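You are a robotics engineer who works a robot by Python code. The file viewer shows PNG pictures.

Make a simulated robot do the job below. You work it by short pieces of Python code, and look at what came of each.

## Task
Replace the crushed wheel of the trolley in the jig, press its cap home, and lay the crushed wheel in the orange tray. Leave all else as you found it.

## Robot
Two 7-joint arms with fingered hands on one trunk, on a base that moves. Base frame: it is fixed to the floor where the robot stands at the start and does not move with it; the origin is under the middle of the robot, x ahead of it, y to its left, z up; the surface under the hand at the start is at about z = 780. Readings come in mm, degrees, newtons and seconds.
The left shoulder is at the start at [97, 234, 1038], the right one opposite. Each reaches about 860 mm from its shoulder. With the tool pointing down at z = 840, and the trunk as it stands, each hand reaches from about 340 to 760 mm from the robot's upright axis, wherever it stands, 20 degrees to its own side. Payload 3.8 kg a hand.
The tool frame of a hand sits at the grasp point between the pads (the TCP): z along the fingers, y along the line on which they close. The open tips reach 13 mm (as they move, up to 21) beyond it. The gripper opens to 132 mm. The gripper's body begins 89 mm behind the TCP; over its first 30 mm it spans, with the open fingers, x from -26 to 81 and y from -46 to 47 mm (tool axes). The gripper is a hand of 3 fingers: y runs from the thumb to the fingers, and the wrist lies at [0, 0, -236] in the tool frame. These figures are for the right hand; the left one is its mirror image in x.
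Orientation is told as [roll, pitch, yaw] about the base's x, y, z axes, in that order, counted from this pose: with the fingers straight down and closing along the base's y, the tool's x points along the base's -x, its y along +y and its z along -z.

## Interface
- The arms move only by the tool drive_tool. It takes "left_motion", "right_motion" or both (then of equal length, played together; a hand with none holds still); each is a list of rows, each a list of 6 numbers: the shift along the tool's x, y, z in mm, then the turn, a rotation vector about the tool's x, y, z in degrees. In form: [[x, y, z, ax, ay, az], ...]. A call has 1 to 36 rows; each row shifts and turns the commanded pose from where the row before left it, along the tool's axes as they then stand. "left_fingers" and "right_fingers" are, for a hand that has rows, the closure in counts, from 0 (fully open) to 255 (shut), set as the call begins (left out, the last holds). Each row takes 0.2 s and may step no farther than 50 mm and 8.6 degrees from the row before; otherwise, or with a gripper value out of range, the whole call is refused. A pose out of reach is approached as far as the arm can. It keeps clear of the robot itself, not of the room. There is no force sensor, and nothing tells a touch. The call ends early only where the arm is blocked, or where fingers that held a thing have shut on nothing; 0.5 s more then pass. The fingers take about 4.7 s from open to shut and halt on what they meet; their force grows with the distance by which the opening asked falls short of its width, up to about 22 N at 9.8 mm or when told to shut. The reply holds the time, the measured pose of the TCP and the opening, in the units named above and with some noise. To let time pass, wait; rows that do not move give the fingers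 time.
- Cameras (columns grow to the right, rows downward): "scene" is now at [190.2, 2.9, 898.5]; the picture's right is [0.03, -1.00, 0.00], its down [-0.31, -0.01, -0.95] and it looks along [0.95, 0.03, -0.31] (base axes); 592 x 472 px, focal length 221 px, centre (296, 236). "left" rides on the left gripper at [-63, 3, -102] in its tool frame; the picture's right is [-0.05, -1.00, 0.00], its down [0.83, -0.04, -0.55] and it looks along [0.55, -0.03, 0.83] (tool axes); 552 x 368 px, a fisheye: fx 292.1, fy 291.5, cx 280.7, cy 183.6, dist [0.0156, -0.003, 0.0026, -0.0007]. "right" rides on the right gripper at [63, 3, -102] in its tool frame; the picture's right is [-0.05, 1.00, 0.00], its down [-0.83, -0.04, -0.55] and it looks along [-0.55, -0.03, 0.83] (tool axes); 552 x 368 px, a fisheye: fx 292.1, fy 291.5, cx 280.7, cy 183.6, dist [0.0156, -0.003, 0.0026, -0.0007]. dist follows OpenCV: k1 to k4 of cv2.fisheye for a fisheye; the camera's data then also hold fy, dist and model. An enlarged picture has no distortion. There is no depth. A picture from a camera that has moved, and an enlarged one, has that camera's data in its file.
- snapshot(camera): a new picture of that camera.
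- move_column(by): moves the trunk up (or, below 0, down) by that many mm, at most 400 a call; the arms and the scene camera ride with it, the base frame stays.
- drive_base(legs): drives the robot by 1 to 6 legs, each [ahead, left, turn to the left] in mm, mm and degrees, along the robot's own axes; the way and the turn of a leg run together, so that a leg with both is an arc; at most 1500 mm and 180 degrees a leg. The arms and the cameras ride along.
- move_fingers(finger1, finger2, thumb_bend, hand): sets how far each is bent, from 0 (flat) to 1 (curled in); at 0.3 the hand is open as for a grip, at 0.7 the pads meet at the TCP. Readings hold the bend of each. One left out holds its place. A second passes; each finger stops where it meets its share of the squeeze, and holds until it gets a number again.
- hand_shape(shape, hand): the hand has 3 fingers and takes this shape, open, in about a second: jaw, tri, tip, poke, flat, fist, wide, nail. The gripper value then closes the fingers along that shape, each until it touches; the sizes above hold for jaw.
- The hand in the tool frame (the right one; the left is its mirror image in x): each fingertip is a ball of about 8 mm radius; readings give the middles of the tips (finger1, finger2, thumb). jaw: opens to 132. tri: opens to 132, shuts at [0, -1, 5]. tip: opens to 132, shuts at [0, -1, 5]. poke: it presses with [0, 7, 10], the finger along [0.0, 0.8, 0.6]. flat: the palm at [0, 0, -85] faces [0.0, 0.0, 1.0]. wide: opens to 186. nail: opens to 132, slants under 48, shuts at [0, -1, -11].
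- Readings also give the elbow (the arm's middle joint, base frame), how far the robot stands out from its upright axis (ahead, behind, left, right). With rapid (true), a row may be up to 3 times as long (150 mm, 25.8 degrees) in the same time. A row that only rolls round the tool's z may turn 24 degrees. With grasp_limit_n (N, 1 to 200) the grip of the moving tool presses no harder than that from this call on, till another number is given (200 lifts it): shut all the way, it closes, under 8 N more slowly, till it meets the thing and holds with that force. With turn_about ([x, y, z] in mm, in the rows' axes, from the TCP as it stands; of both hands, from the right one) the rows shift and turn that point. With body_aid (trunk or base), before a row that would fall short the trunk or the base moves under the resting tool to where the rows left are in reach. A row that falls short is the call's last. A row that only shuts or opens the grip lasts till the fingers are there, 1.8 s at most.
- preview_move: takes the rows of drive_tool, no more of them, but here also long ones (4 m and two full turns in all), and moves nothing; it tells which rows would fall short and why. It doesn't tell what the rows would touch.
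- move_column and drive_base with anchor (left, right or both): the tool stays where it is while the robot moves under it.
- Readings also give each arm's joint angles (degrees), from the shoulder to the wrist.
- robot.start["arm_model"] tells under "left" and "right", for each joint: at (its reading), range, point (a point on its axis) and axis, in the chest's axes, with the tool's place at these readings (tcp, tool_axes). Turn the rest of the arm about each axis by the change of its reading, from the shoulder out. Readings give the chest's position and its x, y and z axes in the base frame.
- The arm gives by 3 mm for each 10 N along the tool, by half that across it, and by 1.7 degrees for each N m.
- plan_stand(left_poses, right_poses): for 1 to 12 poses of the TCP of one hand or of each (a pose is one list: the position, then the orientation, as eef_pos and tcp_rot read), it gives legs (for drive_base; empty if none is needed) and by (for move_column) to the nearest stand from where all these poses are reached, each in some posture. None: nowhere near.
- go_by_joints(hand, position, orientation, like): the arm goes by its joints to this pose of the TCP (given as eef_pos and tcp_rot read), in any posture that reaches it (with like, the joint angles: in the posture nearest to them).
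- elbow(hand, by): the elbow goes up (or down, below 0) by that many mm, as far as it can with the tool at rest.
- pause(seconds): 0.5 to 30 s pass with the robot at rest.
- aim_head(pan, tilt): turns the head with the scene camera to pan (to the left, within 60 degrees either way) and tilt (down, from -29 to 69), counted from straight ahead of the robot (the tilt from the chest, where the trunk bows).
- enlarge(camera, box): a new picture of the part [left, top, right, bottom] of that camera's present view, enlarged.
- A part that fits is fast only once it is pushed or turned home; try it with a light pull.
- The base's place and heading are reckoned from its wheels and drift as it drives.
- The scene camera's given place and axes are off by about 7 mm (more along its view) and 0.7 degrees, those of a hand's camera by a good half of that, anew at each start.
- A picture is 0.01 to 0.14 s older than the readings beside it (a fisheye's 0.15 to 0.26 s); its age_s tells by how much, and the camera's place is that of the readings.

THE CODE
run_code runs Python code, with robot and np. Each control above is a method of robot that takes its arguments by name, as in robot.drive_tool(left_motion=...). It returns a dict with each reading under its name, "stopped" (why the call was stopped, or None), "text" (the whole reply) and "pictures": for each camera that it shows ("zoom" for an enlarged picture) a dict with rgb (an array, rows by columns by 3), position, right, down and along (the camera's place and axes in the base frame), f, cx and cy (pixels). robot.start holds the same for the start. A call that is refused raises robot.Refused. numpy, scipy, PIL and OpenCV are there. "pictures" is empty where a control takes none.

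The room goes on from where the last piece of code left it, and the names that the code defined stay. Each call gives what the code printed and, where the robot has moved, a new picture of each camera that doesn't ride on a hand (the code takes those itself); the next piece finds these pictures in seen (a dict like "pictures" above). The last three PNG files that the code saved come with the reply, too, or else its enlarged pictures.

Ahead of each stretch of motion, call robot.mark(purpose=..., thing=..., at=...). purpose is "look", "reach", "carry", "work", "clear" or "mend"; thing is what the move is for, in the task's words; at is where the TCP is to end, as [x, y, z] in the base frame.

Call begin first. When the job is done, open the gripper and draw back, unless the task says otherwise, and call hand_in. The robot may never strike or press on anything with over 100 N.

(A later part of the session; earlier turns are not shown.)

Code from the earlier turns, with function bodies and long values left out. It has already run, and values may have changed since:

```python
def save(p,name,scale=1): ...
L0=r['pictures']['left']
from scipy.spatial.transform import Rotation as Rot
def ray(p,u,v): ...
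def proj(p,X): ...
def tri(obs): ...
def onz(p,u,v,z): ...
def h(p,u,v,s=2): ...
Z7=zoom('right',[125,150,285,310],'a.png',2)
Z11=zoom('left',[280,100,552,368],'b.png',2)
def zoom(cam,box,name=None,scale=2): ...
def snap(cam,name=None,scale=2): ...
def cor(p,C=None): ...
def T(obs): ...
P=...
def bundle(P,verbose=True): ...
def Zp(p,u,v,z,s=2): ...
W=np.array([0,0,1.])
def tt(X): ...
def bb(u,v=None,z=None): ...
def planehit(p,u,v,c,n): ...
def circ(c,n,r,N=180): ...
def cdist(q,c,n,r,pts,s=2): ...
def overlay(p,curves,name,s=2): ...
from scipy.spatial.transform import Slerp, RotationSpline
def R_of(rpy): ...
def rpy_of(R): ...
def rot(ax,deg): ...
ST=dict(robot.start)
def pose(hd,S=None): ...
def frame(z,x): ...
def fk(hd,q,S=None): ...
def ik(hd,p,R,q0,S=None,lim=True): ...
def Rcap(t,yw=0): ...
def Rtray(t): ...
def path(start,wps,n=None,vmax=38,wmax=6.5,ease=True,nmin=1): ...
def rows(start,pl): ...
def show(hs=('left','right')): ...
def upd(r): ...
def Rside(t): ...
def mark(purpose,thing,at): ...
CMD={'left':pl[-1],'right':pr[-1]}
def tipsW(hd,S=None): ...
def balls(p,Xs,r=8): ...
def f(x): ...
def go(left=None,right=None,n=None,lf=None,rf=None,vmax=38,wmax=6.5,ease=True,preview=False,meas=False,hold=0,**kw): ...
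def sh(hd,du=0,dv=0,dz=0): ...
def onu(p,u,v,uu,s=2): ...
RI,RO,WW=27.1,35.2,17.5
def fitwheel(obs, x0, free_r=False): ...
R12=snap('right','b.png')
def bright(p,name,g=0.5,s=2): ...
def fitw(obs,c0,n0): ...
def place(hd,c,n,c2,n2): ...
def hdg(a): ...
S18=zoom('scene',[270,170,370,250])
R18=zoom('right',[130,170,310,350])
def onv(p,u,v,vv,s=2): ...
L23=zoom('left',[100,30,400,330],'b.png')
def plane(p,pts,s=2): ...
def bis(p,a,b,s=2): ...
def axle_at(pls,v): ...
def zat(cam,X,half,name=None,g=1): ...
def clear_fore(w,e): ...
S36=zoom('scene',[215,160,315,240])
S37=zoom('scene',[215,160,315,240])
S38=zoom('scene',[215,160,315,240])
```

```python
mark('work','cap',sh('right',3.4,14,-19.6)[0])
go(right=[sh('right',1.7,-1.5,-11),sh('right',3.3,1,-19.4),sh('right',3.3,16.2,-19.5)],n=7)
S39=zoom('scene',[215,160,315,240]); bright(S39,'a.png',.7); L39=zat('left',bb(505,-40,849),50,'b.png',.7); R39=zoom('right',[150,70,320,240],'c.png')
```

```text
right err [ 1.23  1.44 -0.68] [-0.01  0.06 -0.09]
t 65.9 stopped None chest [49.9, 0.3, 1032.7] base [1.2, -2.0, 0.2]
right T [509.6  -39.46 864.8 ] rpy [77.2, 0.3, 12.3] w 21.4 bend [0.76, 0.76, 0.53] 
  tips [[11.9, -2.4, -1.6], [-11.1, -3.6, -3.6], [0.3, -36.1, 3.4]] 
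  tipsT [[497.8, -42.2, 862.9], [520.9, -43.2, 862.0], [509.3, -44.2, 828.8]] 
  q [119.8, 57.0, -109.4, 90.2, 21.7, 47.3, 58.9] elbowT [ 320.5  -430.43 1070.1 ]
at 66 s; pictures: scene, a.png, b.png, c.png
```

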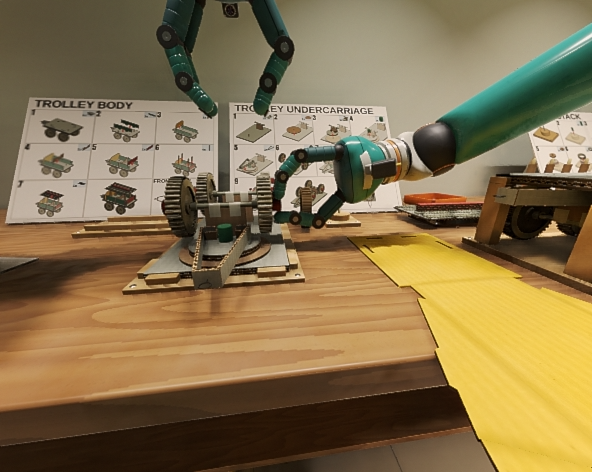

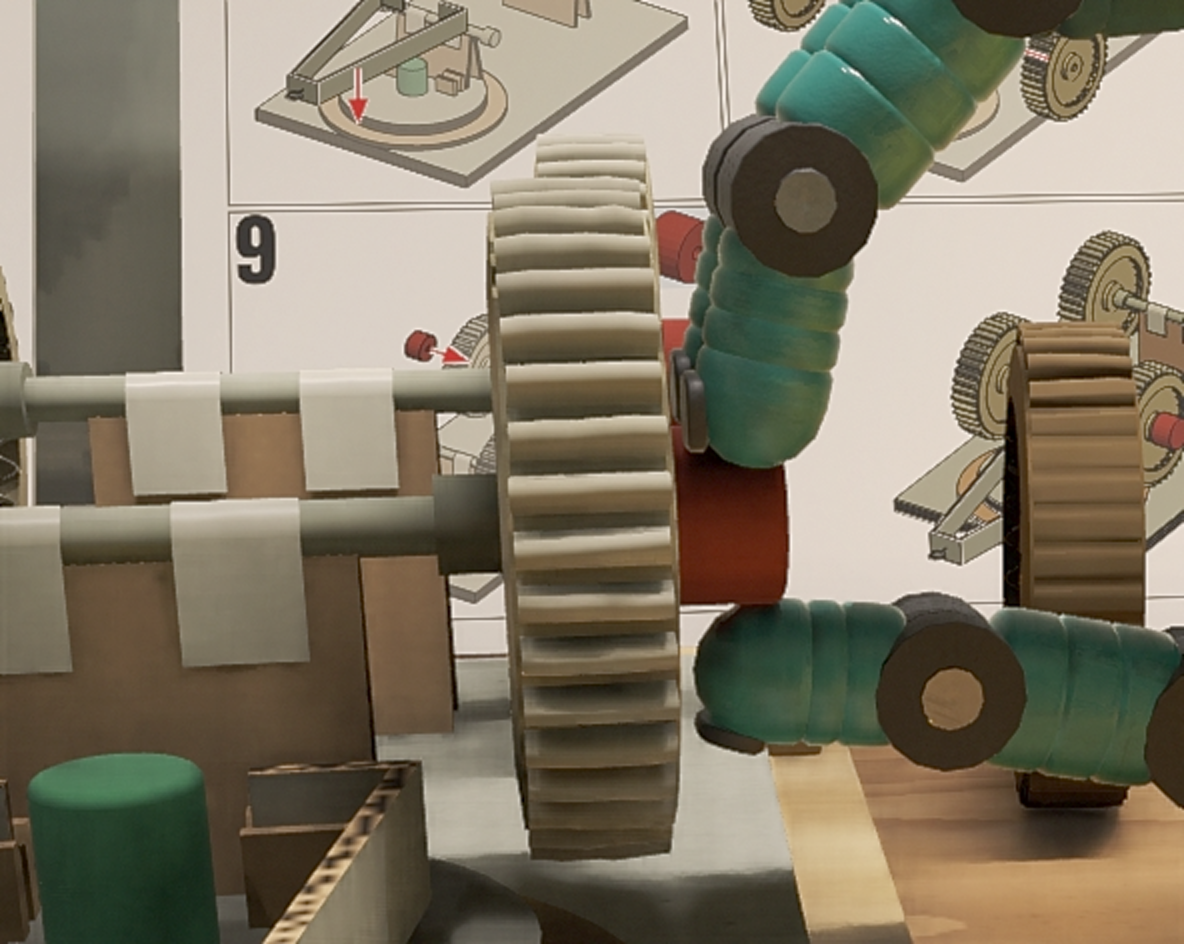

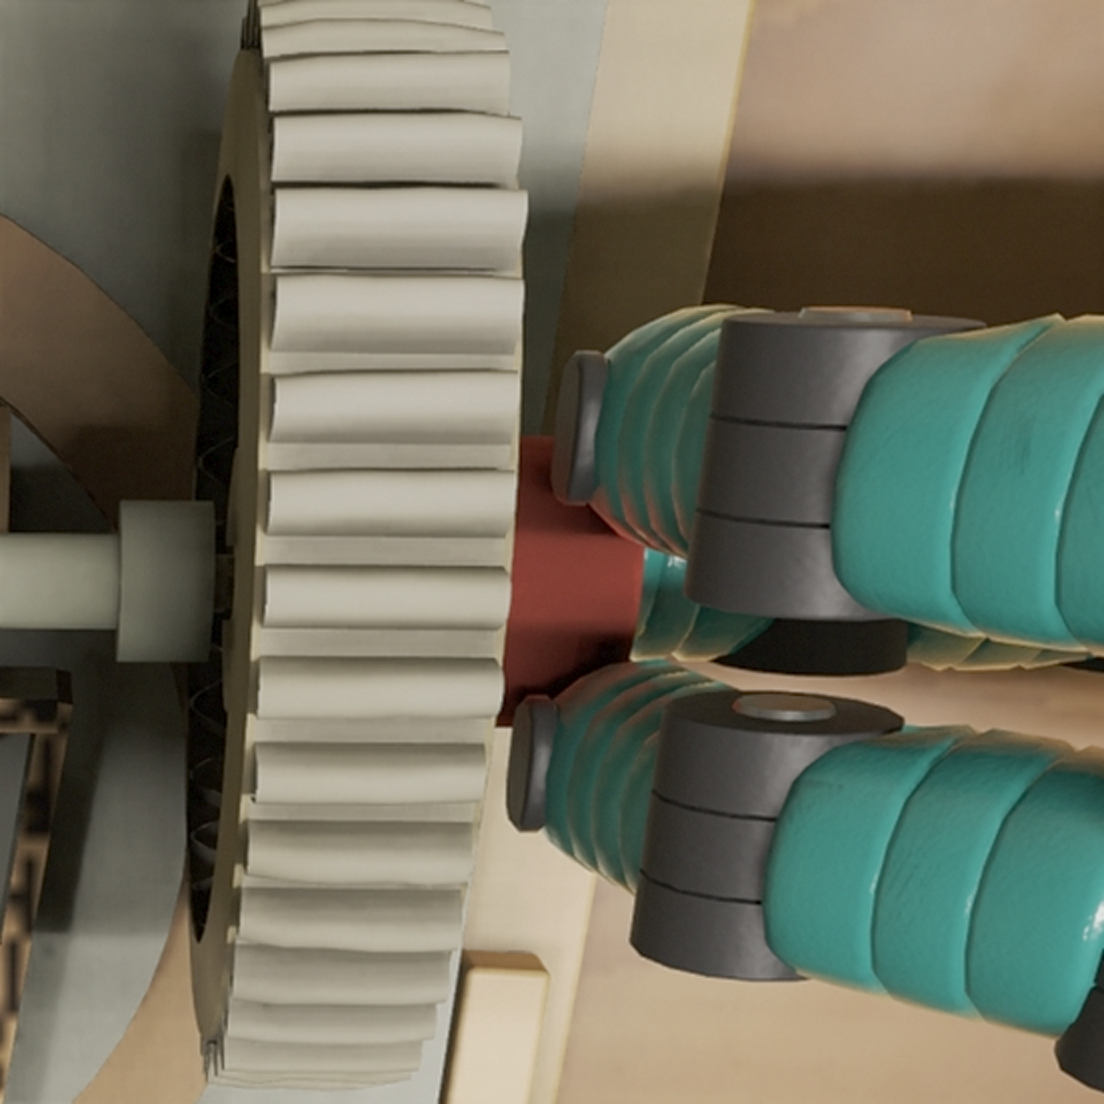

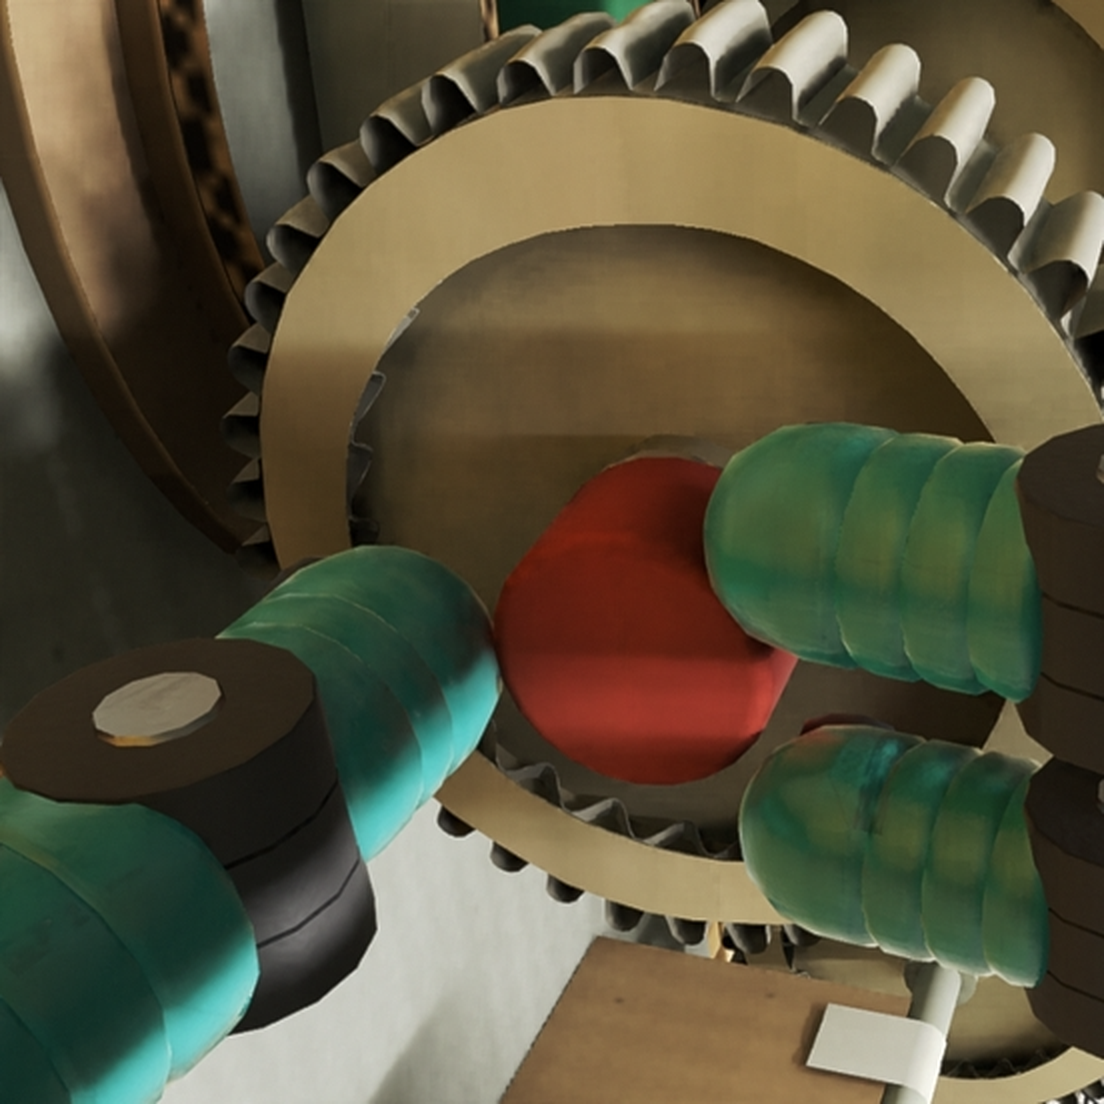

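```python
go(right=[sh('right',-2.8,0.8,-1.5)],n=2)
upd(robot.move_fingers(finger1=0.77,finger2=0.77,thumb_bend=0.57,hand='right')); show(['right'])
S40=zoom('scene',[215,160,315,240]); bright(S40,'a.png',.7); R40=zoom('right',[150,70,320,240],'b.png')
```

```text
right err [ 0.94  1.56 -0.08] [-0.01 -0.04 -0.09]
t 66.7 stopped None chest [49.6, 0.2, 1030.6] base [1.2, -2.0, 0.2]
right T [506.51 -38.54 863.9 ] rpy [77.2, 0.2, 12.3] w 21.5 bend [0.76, 0.76, 0.53] 
  tips [[11.9, -2.4, -1.6], [-11.2, -1.3, -3.8], [0.3, -36.1, 3.4]] 
  tipsT [[494.7, -41.2, 862.0], [517.9, -42.0, 863.4], [506.3, -43.2, 827.9]] 
  q [121.2, 57.0, -111.1, 91.2, 23.6, 47.0, 57.4] elbowT [ 323.31 -429.37 1074.6 ]
t 67.7 stopped None chest [49.6, 0.2, 1030.6] base [1.2, -2.0, 0.2]
right T [506.51 -38.54 863.7 ] rpy [77.2, 0.2, 12.3] w 17.3 bend [0.77, 0.77, 0.55] 
  tips [[13.1, -2.2, -4.3], [-12.1, -3.7, -3.5], [-0.6, -31.7, 5.1]] 
  tipsT [[493.7, -43.9, 862.6], [518.8, -42.2, 860.8], [507.1, -40.6, 831.7]] 
  q [121.1, 57.0, -111.0, 91.2, 23.6, 47.0, 57.3] elbowT [ 323.31 -429.37 1074.6 ]
at 68 s; pictures: scene, a.png, b.png
```

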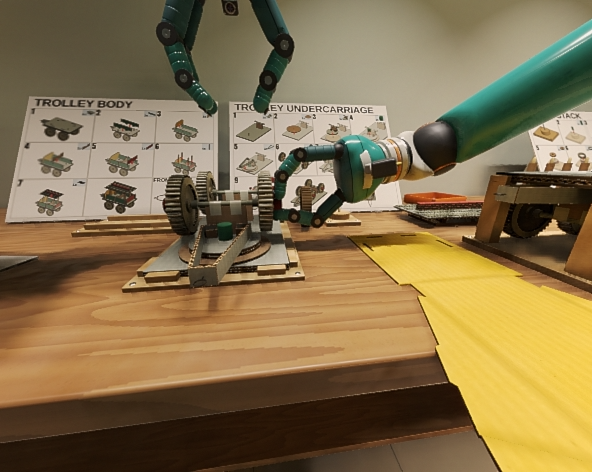

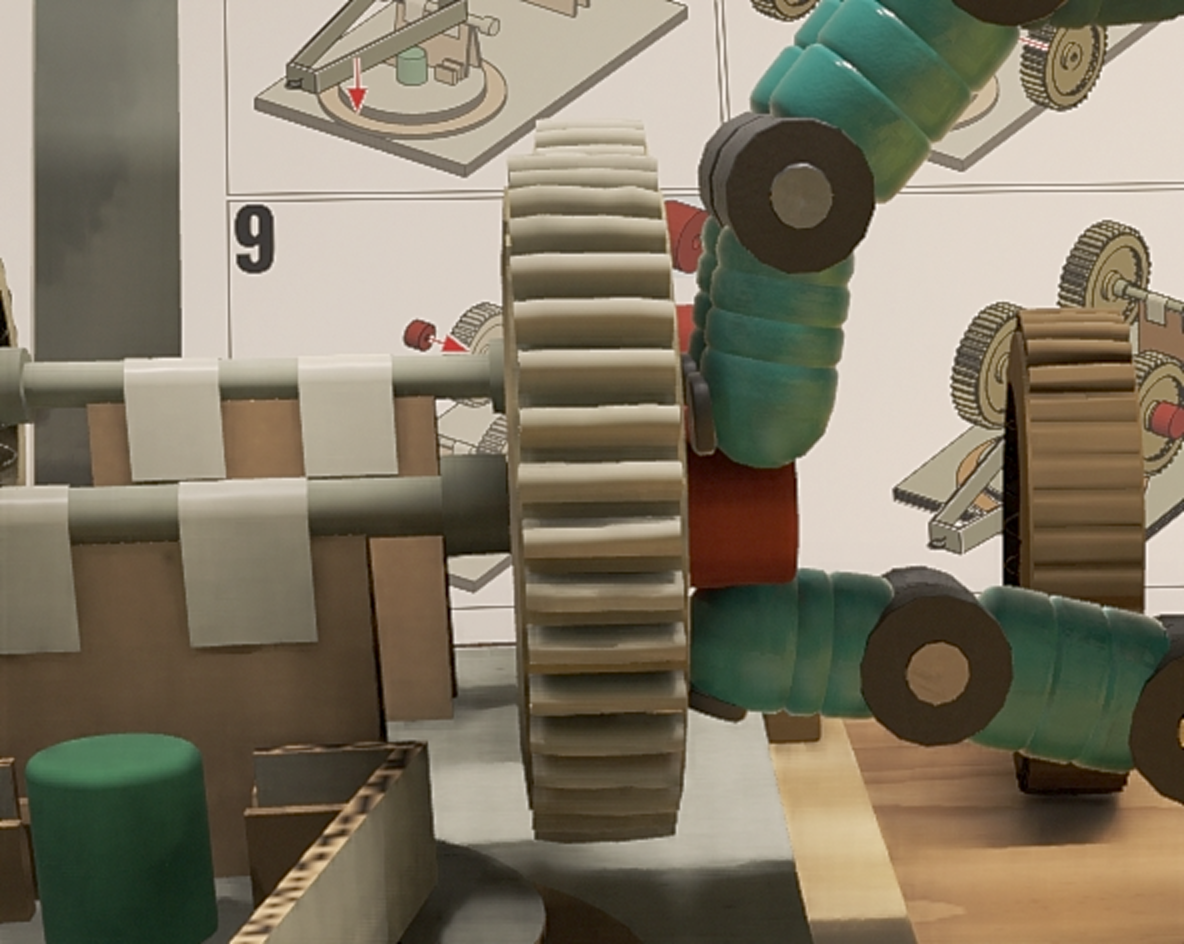

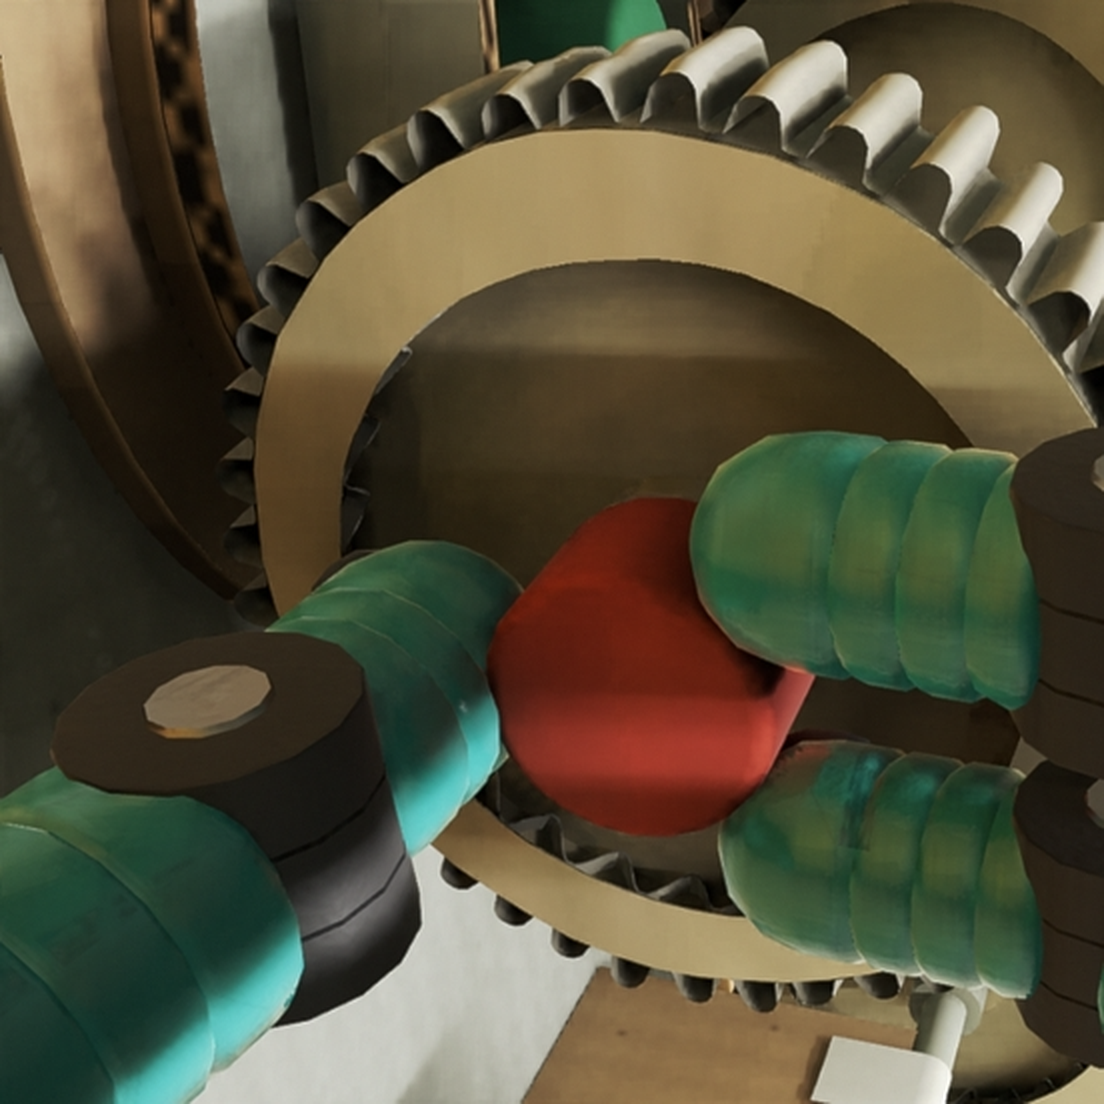

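```python
go(right=[sh('right',0,-2.6,0)],n=3,ease=False)
S41=zoom('scene',[215,160,315,240]); bright(S41,'a.png',.7); R41=zoom('right',[150,70,320,240],'b.png')
```

```text
right err [ 0.86  1.23 -1.08] [ 0.09 -0.03 -0.1 ]
t 68.6 stopped None chest [49.5, 0.3, 1030.6] base [1.2, -2.0, 0.2]
right T [506.43 -41.47 862.9 ] rpy [77.3, 0.2, 12.3] w 17.4 bend [0.77, 0.77, 0.55] 
  tips [[13.1, -2.2, -4.3], [-12.1, -3.7, -3.5], [-0.6, -31.7, 5.1]] 
  tipsT [[493.6, -46.8, 861.7], [518.7, -45.1, 860.0], [507.0, -43.4, 830.9]] 
  q [120.9, 57.4, -111.0, 91.2, 23.5, 47.2, 57.3] elbowT [ 320.65 -431.97 1072.2 ]
at 69 s; pictures: scene, a.png, b.png
```

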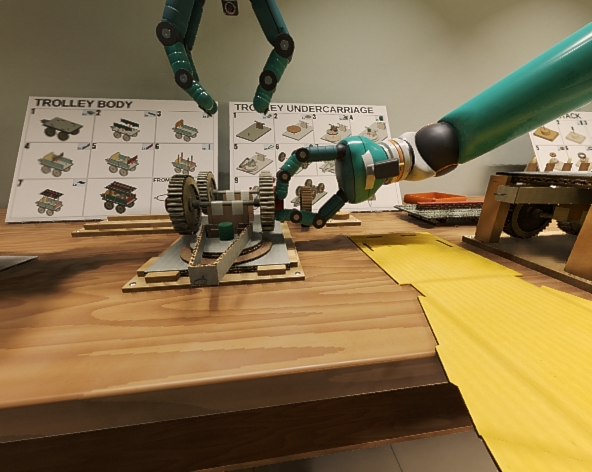

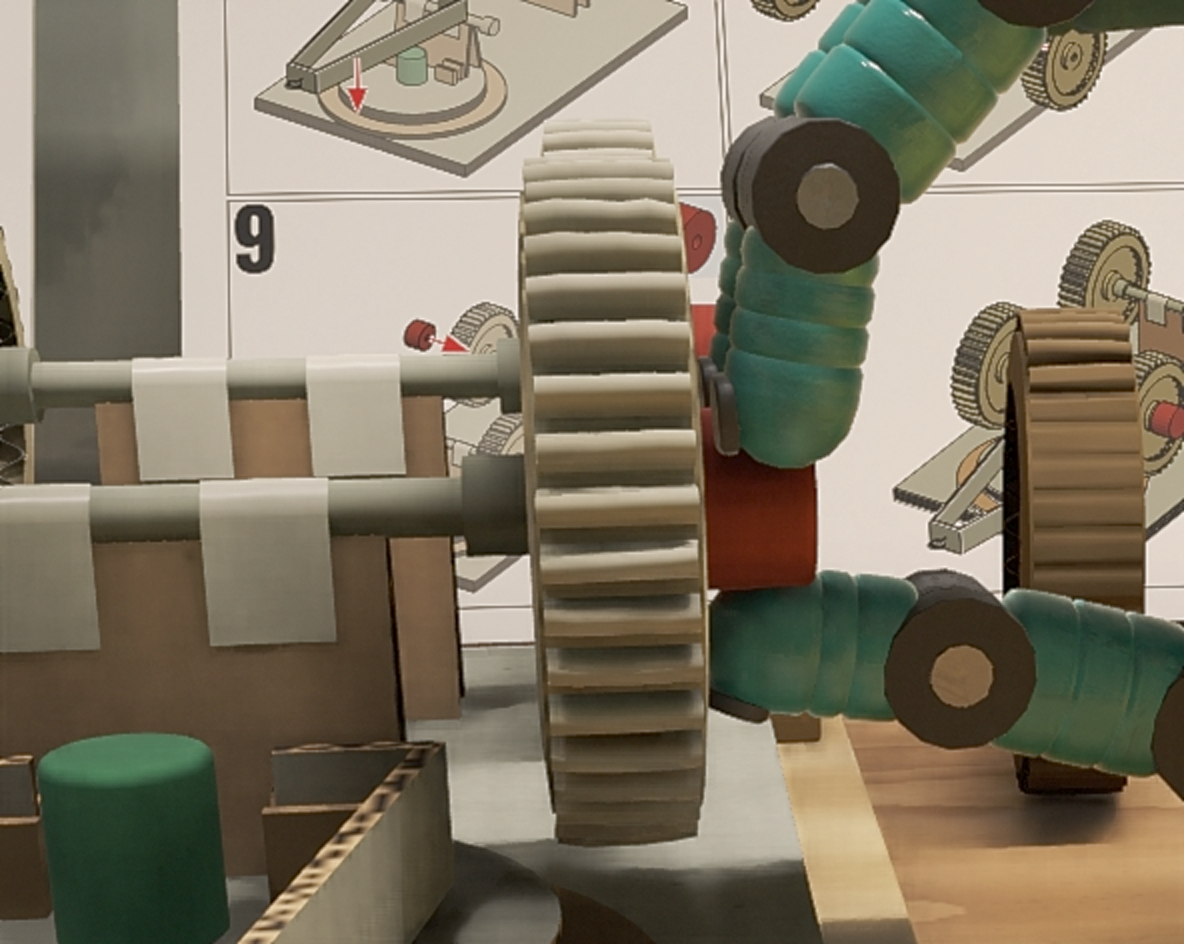

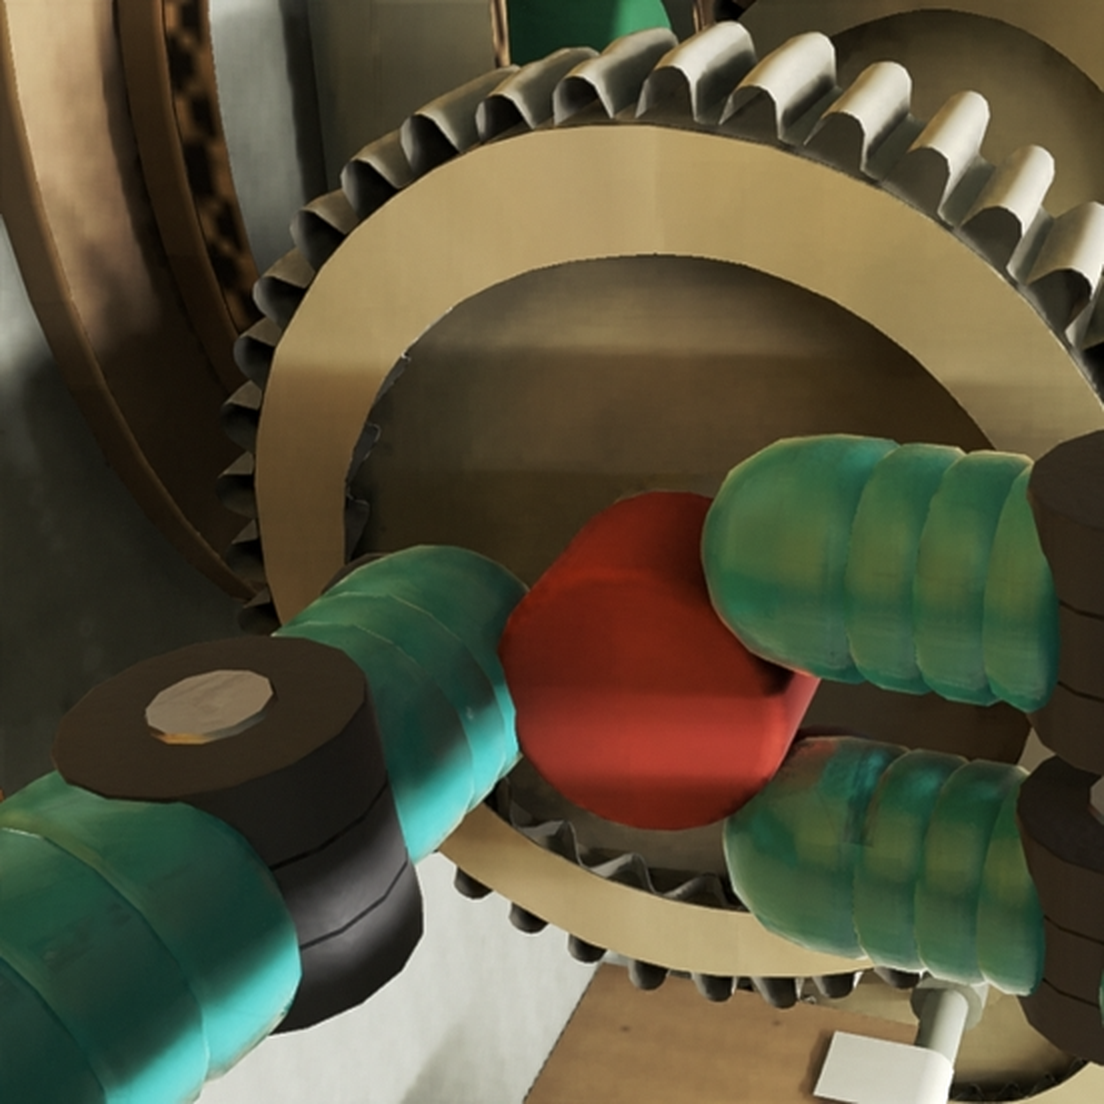

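```python
mark('clear','cap',sh('right',0,-25,2)[0])
upd(robot.move_fingers(finger1=0.752,finger2=0.752,thumb_bend=0.49,hand='right')); show(['right'])
S42=zoom('scene',[215,160,315,240]); bright(S42,'a.png',.7); R42=zoom('right',[150,70,320,240],'b.png'); L42=snap('left','c.png')
```

```text
t 69.9 stopped None chest [49.6, 0.2, 1030.6] base [1.2, -2.0, 0.2]
right T [506.41 -41.57 862.9 ] rpy [77.2, 0.2, 12.3] w 29.6 bend [0.75, 0.75, 0.49] 
  tips [[11.6, -1.0, -1.9], [-12.3, -1.6, -1.5], [0.0, -43.7, 3.5]] 
  tipsT [[494.9, -44.2, 862.4], [518.8, -42.8, 861.6], [506.6, -47.8, 819.5]] 
  q [121.0, 57.3, -111.1, 91.1, 23.4, 47.3, 57.4] elbowT [ 318.86 -431.78 1072.3 ]
at 70 s; pictures: scene, a.png, b.png, c.png
```

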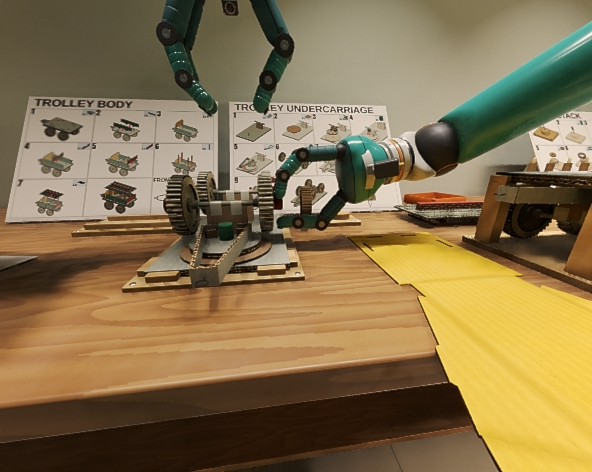

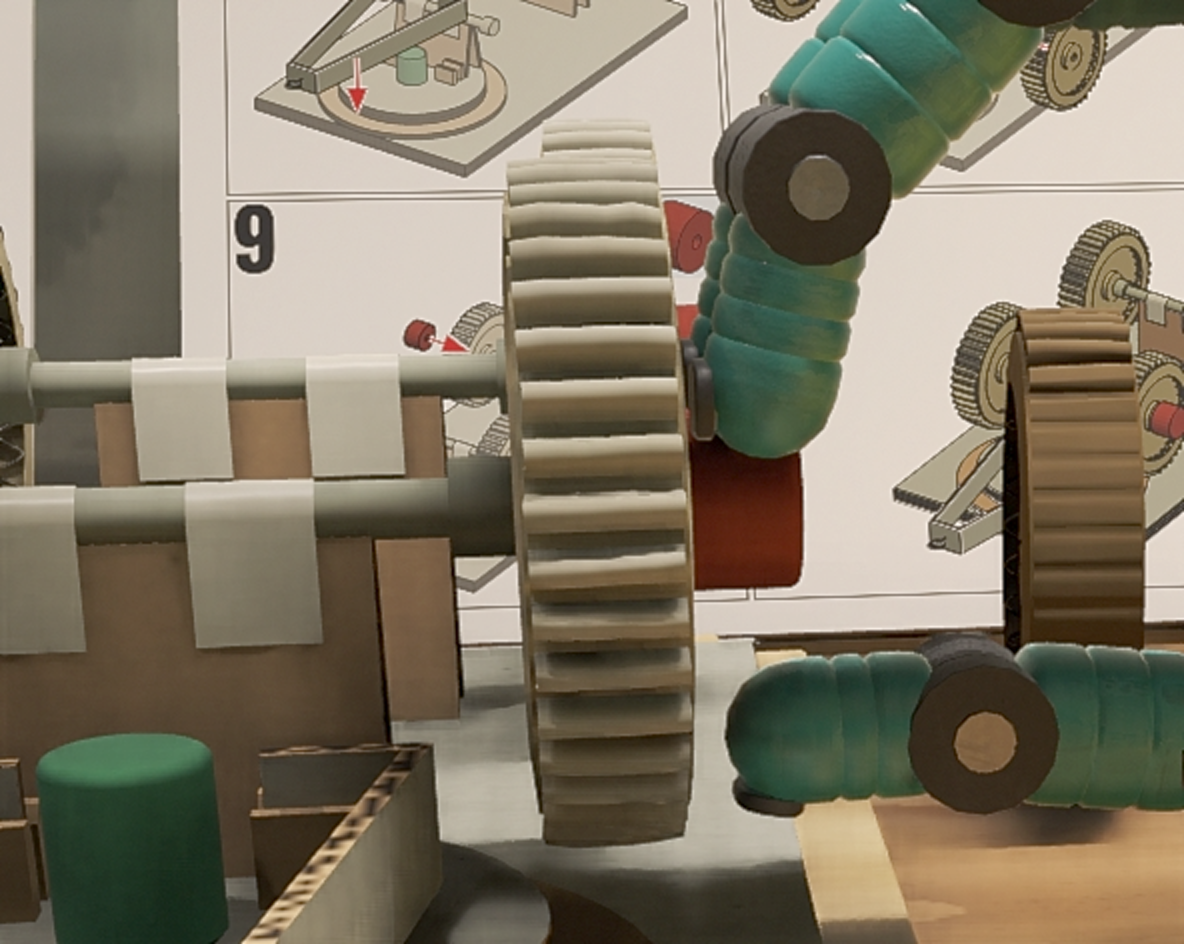

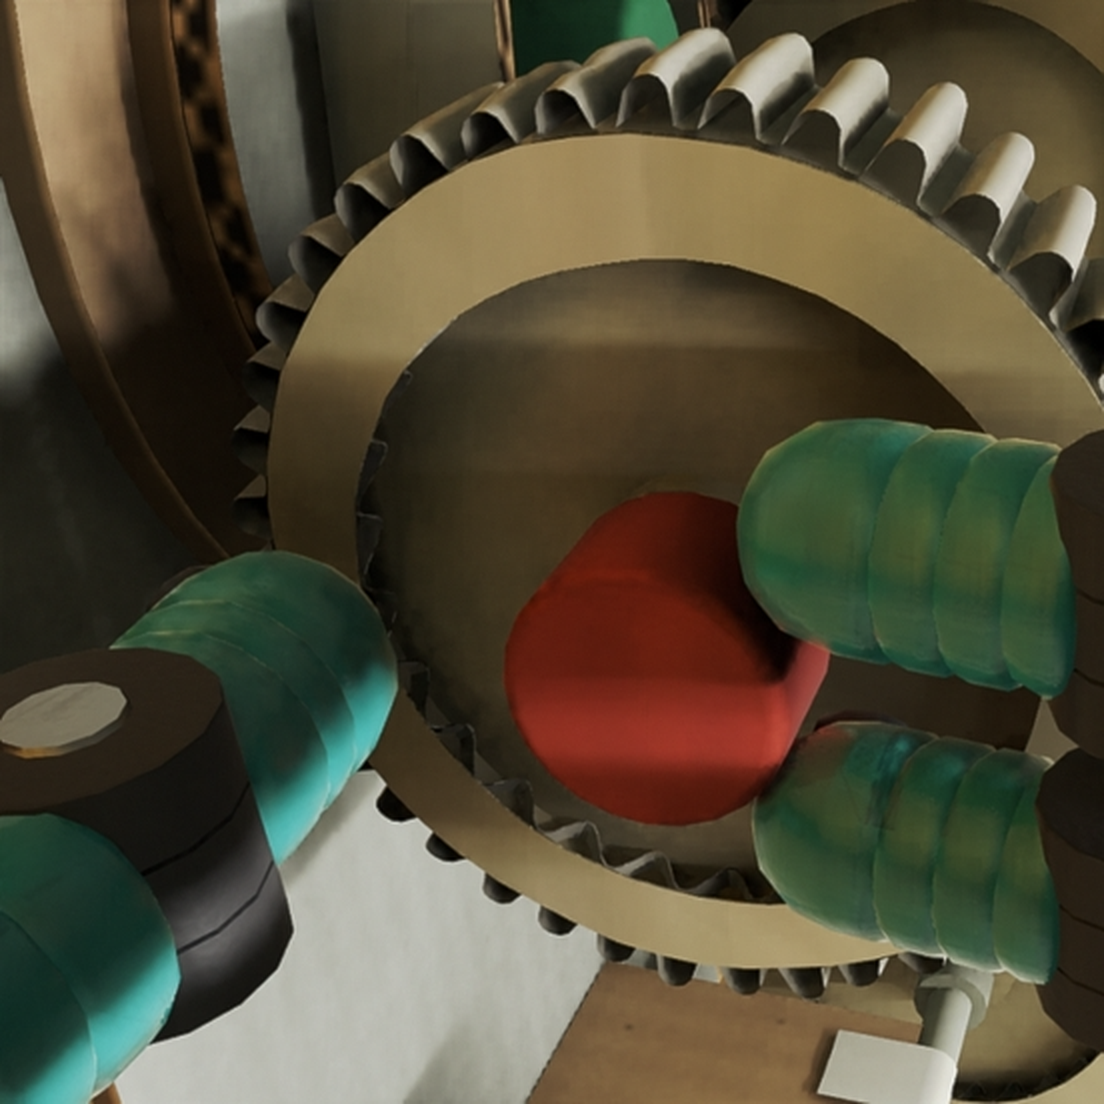

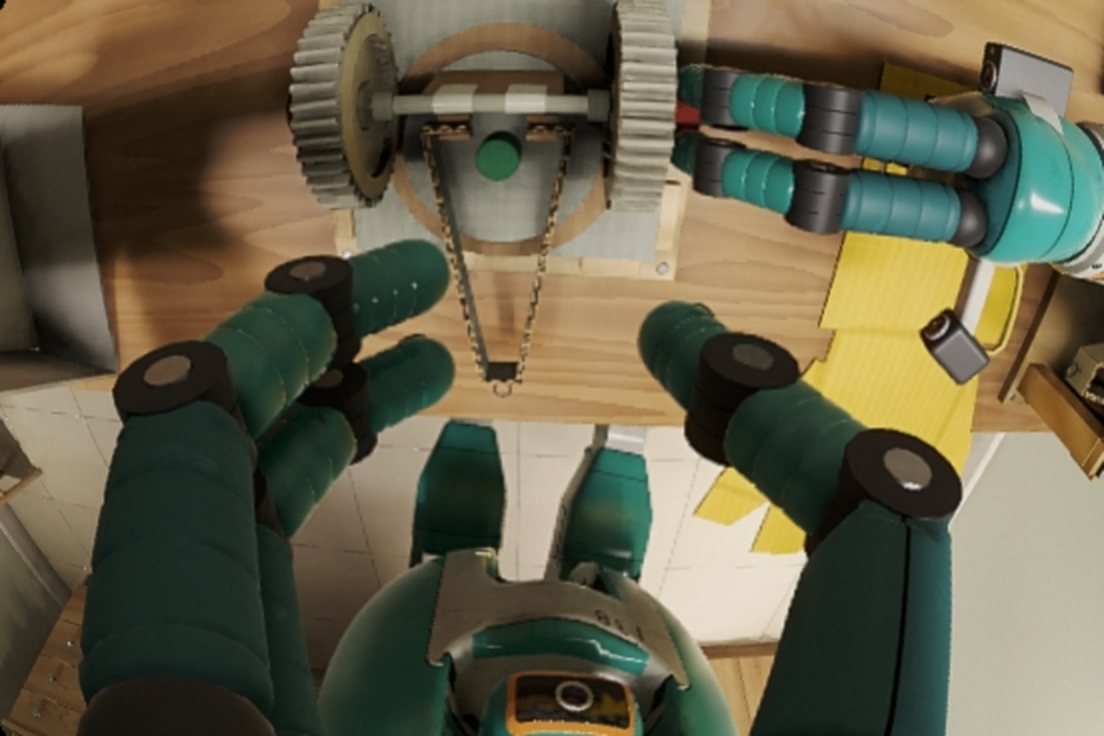

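```python
zt=T(P['trayN'])[0][2]; TR=np.array([Zp(Z7,*uv,zt) for uv in [(588,698),(768,895),(445,1000),(232,832)]]); print('tray',TR,TR.mean(0),tt(TR.mean(0)),[np.linalg.norm(TR[i]-TR[i-1]).round(0) for i in range(4)],np.degrees(np.arctan2(*(TR[1]-TR[0]+TR[2]-TR[3])[[1,0]])))
print('sheet',Zp(L42,695,514,783),Zp(L42,729,524,783),Zp(L42,751,550,783),Zp(L42,800,552,783),Zp(Z11,695,386,783),Zp(Z11,825,321,783))
print('card',Zp(L0,331,66,783),Zp(L0,355,338,783),Zp(L42,82,106,783),T([h(L0,214,94),h(R12,885,72)]))
print('board R',bb(712.5,-363,785),bb(865,-363,1049),'roof',T(P['roofNL'])[0],Zp(Z7,1013,491,805),Zp(Z7,325,610,805))
print('belly',T([h(L42,495,548),h(L23,487,965)]),T([h(L42,470,422),h(L0,635,378)]))
oR=[(R18,WW/2,RI,[(365,480),(460,400),(600,445),(706,590),(620,680),(690,655)]),(R18,WW/2,RO,[(318,470),(450,348),(640,415),(760,610),(640,713)]),(R18,6.5,0,[(536,540)])]
oS=[(S18,WW/2,RO,[(497,450)]),(S18,0,38.5,[(424,195),(424,679)])]
cw,nw=fitw(oR+oS,[615,-102,821],[-0.1,-1,0])
print(ST['stands out'])
def Rgrab(al,incl,n):   # n: wheel axis toward the hand
    R=frame(-n*np.cos(np.radians(al))-W*np.sin(np.radians(al)),-W); return rot(n,incl)@R
nw=nw*[1,1,0]; nw/=np.linalg.norm(nw)
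q=np.array(ST['right_joint angles'])
for incl in (0,20,-20):
    R=Rgrab(27,incl,nw); p=cw-R@[0,0,4.5]; qq,e,pts=ik('right',p,R,q)
    print(incl,qq,round(e,1),'wrist',tt(pts[5]),'cam',tt(p+R@[70,0,-101]),tt(p+R@[88,0,-135]),'thumb',tt(p+R@[0,-56,4]),clear_fore(tt(pts[5]),tt(pts[3])))
L43=zoom('left',[130,170,430,368],'a.png')
```

```text
tray [[ 792.11 -330.81  810.45]
 [ 885.04 -292.83  810.45]
 [ 936.47 -409.77  810.45]
 [ 846.66 -452.97  810.45]] [ 865.07 -371.6   810.45] [ 792.76 -507.9   810.45] [np.float64(134.0), np.float64(100.0), np.float64(128.0), np.float64(100.0)] 23.952485623541847
sheet [240.21 -76.45 783.  ] [ 233.78 -107.12  783.  ] [ 206.35 -139.39  783.  ] [ 208.78 -185.25  783.  ] [ 222.53 -260.56  783.  ] [ 277.96 -309.08  783.  ]
card [460.36 356.1  783.  ] [269.99 357.84 783.  ] [459.73 354.8  783.  ] (array([ 450.72,  286.92, 1023.06]), array([23.9, 23.9]))
board R [ 762.22 -241.76  785.  ] [ 912.67 -216.85 1049.  ] roof [ 609.6  -221.98  806.25] [ 723.76 -203.47  805.  ] [ 758.96 -399.88  805.  ]
belly (array([ 26.35,  49.2 , 667.84]), array([1.74, 1.74])) (array([ 50.19,  98.07, 497.  ]), array([0.86, 0.86]))
centre [ 614.74 -100.28  819.27] n [-0.088, -0.996, 0.015] res 6.2
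[612.0, 282.0, 419.0, 454.0]
0 [ 120.01   50.38 -111.34   65.61    8.35   52.85  -15.69] 0.0 wrist [ 595.85 -314.12  928.54] cam [ 603.66 -225.57  804.79] [ 600.27 -263.88  804.19] thumb [ 670.49 -105.65  819.5 ] 80.46839075347856
20 [ 120.41   55.97 -111.46   78.37   14.55   37.64  -40.45] 0.0 wrist [ 558.6  -310.82  921.96] cam [ 608.59 -226.    805.67] [ 605.4  -264.34  805.1 ] thumb [ 667.04 -105.35  838.64] 62.85716410814945
-20 [ 117.37   42.06 -111.26   47.68    8.22   71.17    3.62] 0.0 wrist [ 633.09 -317.41  921.94] cam [ 598.73 -225.13  805.67] [ 595.13 -263.43  805.1 ] thumb [ 667.2  -105.36  800.33] 81.33031647601639
at 70 s; pictures: a.png
```

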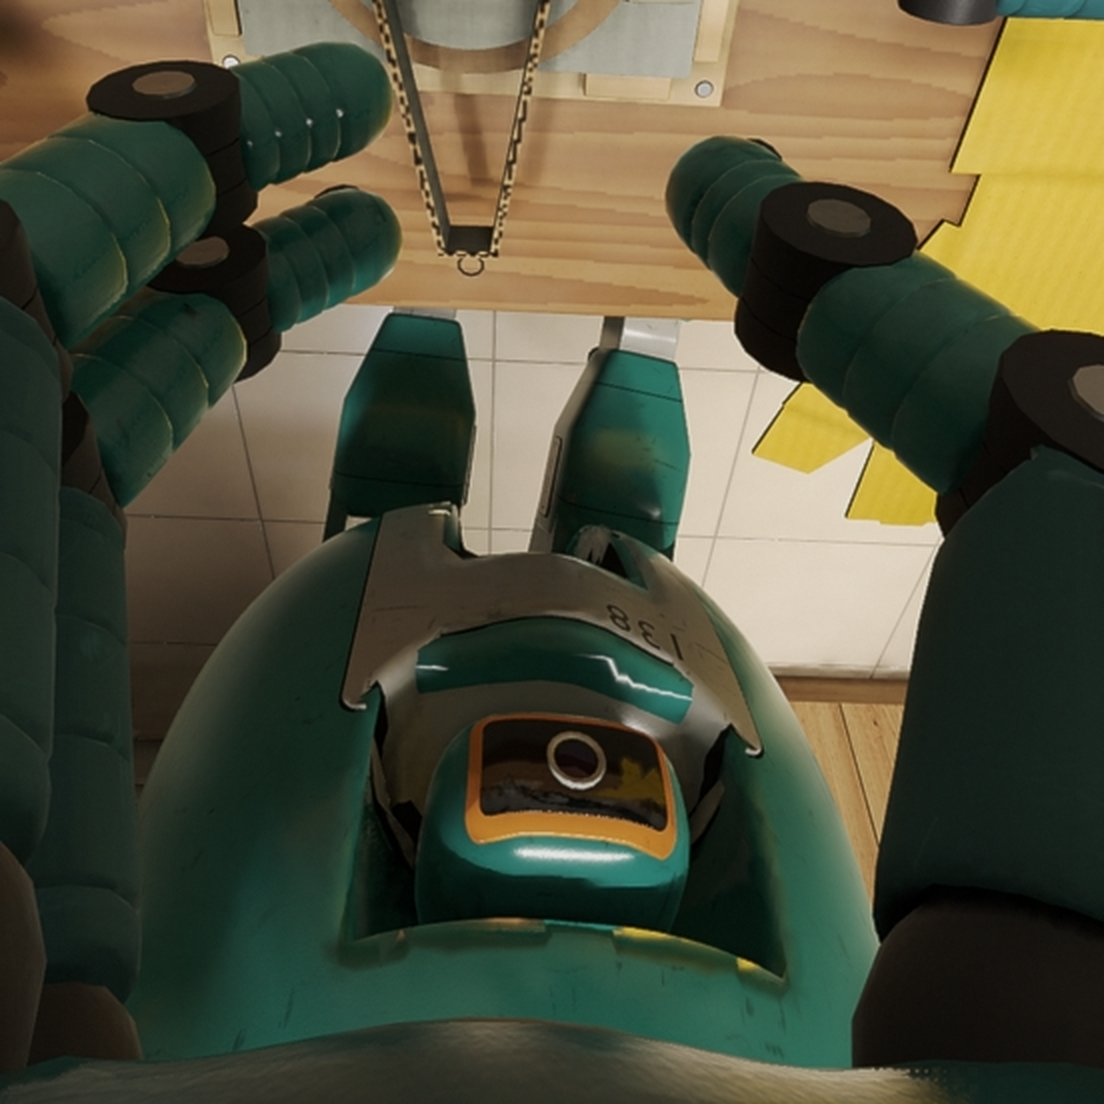

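```python
print('plate tip',T([h(L43,350,706),h(Z11,186,562)]))
print('plate low',T([h(L43,385,513),h(Z11,108,466)]))
print('inner',T([h(L43,416,652),h(Z11,210,521)]))
print('opening',T([h(L43,340,940),h(Z11,254,689)]))
p,R=pose('right')
for uv in [(921,335),(947,308),(990,360),(962,384),(1022,285),(1005,345)]:
    X=planehit(cor(L42),uv[0]/2,uv[1]/2,p+R@[0,10,0],R[:,1]); print(R.T@(X-p))
for uv in [(690,570),(760,660),(830,780),(300,560),(220,650),(150,780)]:
    o,d=ray(cor(L43),uv[0]/2,uv[1]/2); print(uv,[(o+d*(x-o[0])/d[0]).round(0).tolist() for x in (0,50,100,150)])
```

```text
plate tip (array([146.85,  91.77, 877.7 ]), array([1., 1.]))
plate low (array([ 29.69,  95.88, 689.4 ]), array([0.1, 0.1]))
inner (array([146.46,  68.05, 848.36]), array([1.15, 1.15]))
opening (array([160.43,  79.91, 960.06]), array([0.21, 0.21]))
[  66.74   10.   -101.2 ]
[  53.85   10.   -108.31]
[  72.61   10.   -135.96]
[  85.52   10.   -127.47]
[  38.85   10.   -137.66]
[  64.9    10.   -140.19]
(690, 570) [[0.0, -136.0, 679.0], [50.0, -115.0, 715.0], [100.0, -93.0, 752.0], [150.0, -72.0, 788.0]]
(760, 660) [[0.0, -178.0, 743.0], [50.0, -153.0, 773.0], [100.0, -127.0, 804.0], [150.0, -102.0, 834.0]]
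(830, 780) [[0.0, -209.0, 816.0], [50.0, -181.0, 840.0], [100.0, -152.0, 863.0], [150.0, -124.0, 887.0]]
(300, 560) [[0.0, 146.0, 714.0], [50.0, 141.0, 747.0], [100.0, 135.0, 780.0], [150.0, 130.0, 813.0]]
(220, 650) [[0.0, 178.0, 781.0], [50.0, 169.0, 808.0], [100.0, 160.0, 834.0], [150.0, 152.0, 861.0]]
(150, 780) [[0.0, 190.0, 854.0], [50.0, 181.0, 874.0], [100.0, 171.0, 894.0], [150.0, 161.0, 914.0]]
at 70 s; pictures: none, as the robot has not moved
```

```python
def hand_pts(half):
    L=[]
    for x in(12,-12): L+=[(x,half+8,5,9),(x,half+20,-14,10),(x,half*0.6+42,-45,11),(x,30,-90,11)]
    L+=[(0,-half-9,4,9),(0,-half-21,-14,10),(0,-half*0.6-54,-42,11),(0,-30,-90,11),(0,20,-112,28),(0,-20,-112,28),(60,0,-108,10),(78,0,-128,11),(-36,0,-110,12),(0,0,-170,38),(0,0,-236,42)]
    return np.array(L,float)
def dcyl(X,c,n,r,hw):
    d=X-c; a=np.abs(d@n); rr=np.sqrt(np.maximum((d*d).sum(1)-a*a,0)); return np.hypot(np.maximum(a-hw,0),np.maximum(rr-r,0))
def dbox(X,lo,hi):
    Y=tt(X); return np.linalg.norm(np.maximum(np.maximum(np.array(lo)-Y,Y-np.array(hi)),0),axis=1)
def check(pl,half=48,wheel=True):
    q=np.array(ST['right_joint angles'])
    for p,R in pl:
        H=hand_pts(half); X=p+H[:,:3]@R.T; r=H[:,3]
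        q,e,pts=ik('right',p,R,q)
        print(tt(p).round(0),'wheel %.0f peg %.0f table %.0f trolley %.0f t2 %.0f roof %.0f fore %.0f ik %.0f'%((dcyl(X,cw,nw,38.7,9)-r).min(),(dcyl(X,bb(638,-174,797),W,23,16)-r).min(),(X[:,2]-r).min()-783,(dbox(X,[460,-49,780],[662,110,888])-r).min(),(dbox(X,[335,-600,780],[492,-335,891])-r).min(),(dbox(X,[565,-530,780],[685,-318,823])-r).min(),clear_fore(tt(pts[5]),tt(pts[3])),e),q.round(0))
Rg=Rgrab(24,0,nw); pg=cw+1.0*nw-Rg@[0,0,4.6]; print(tt(pg))
s1=sh('right',0,-24,7)
wp=[(bb(515,-125,892),Slerp([0,1],Rot.from_matrix([s1[1],Rg]))(0.25).as_matrix()),(bb(570,-152,872),Slerp([0,1],Rot.from_matrix([s1[1],Rg]))(0.7).as_matrix()),(pg-32*Rg[:,2],Rg)]
check(path(s1,wp,17))
```

```text
[ 614.28 -105.46  821.14]
[506. -70. 872.] wheel 58 peg 94 table 7 trolley 20 t2 14 roof 72 fore 55 ik 0 [ 122.   61. -112.   91.   21.   51.   58.]
[506. -79. 876.] wheel 54 peg 95 table 11 trolley 30 t2 13 roof 76 fore 56 ik 0 [ 122.   62. -112.   91.   20.   52.   57.]
[507. -93. 882.] wheel 50 peg 84 table 19 trolley 44 t2 16 roof 83 fore 60 ik 0 [ 123.   64. -112.   91.   18.   53.   54.]
[ 509. -111.  889.] wheel 46 peg 72 table 28 trolley 58 t2 25 roof 89 fore 67 ik 0 [ 123.   66. -112.   90.   16.   55.   51.]
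[ 514. -124.  892.] wheel 43 peg 60 table 35 trolley 67 t2 33 roof 90 fore 76 ik 0 [ 124.   67. -112.   88.   14.   57.   46.]
[ 521. -130.  891.] wheel 38 peg 48 table 40 trolley 70 t2 38 roof 89 fore 82 ik 0 [ 124.   66. -112.   86.   12.   58.   41.]
[ 529. -136.  890.] wheel 35 peg 37 table 44 trolley 72 t2 40 roof 86 fore 88 ik 0 [ 124.   66. -111.   84.   11.   59.   35.]
[ 538. -141.  886.] wheel 36 peg 29 table 47 trolley 74 t2 42 roof 82 fore 91 ik 0 [ 124.   65. -111.   82.   11.   59.   29.]
[ 548. -146.  882.] wheel 38 peg 24 table 50 trolley 76 t2 38 roof 78 fore 93 ik 0 [ 123.   64. -111.   79.   10.   60.   23.]
[ 559. -149.  878.] wheel 40 peg 22 table 52 trolley 76 t2 37 roof 60 fore 95 ik 0 [ 123.   63. -111.   77.   10.   60.   17.]
[ 568. -152.  873.] wheel 40 peg 24 table 54 trolley 76 t2 43 roof 43 fore 95 ik 0 [ 123.   62. -111.   74.    9.   61.   10.]
[ 578. -152.  867.] wheel 38 peg 23 table 53 trolley 76 t2 54 roof 28 fore 95 ik 0 [ 122.   60. -112.   72.    9.   60.    4.]
[ 589. -149.  858.] wheel 32 peg 21 table 45 trolley 74 t2 63 roof 17 fore 91 ik 0 [ 121.   59. -112.   70.   10.   60.   -3.]
[ 599. -143.  848.] wheel 26 peg 18 table 35 trolley 69 t2 64 roof 17 fore 87 ik 0 [ 121.   57. -112.   68.   10.   59.  -10.]
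[ 606. -139.  840.] wheel 22 peg 20 table 27 trolley 66 t2 65 roof 21 fore 83 ik 0 [ 120.   55. -112.   66.   11.   58.  -15.]
[ 610. -136.  836.] wheel 21 peg 22 table 22 trolley 63 t2 66 roof 23 fore 81 ik 0 [ 119.   54. -112.   65.   11.   58.  -18.]
[ 612. -135.  834.] wheel 18 peg 23 table 21 trolley 62 t2 66 roof 24 fore 80 ik 0 [ 119.   54. -112.   65.   11.   58.  -19.]
at 70 s; pictures: none, as the robot has not moved
```

```python
pr=[sh('right',0,-1.5,2.5),sh('right',0,-11,5),s1]
upd(robot.drive_tool(right_motion=rows(CMD['right'],pr))); CMD['right']=pr[-1]
S44=zoom('scene',[215,160,315,240]); bright(S44,'a.png',.7)
mark('reach','crushed wheel',pg)
go(right=wp,n=16,rf=68)
S45=zoom('scene',[270,140,430,268]); bright(S45,'b.png',.7); R45=snap('right'); bright(R45,'c.png',.7)
```

```text
right err [-0.18 -0.01 -1.56] [-0.11 -0.07 -0.13]
t 74.4 stopped None chest [49.6, 0.2, 1031.1] base [1.2, -2.0, 0.2]
right T [ 611.53 -134.59  832.6 ] rpy [-0.2, -65.9, 94.4] w 94.4 bend [0.41, 0.41, 0.42] 
  tips [[11.3, 55.9, 6.1], [-11.7, 56.0, 4.8], [-0.5, -58.5, 3.9]] 
  tipsT [[556.0, -128.6, 819.7], [556.6, -120.4, 841.2], [670.1, -136.1, 831.5]] 
  q [112.2, 55.1, -97.3, 65.0, -2.8, 56.8, -10.7] elbowT [ 325.21 -433.23 1032.3 ]
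at 74 s; pictures: scene, a.png, b.png, c.png
```

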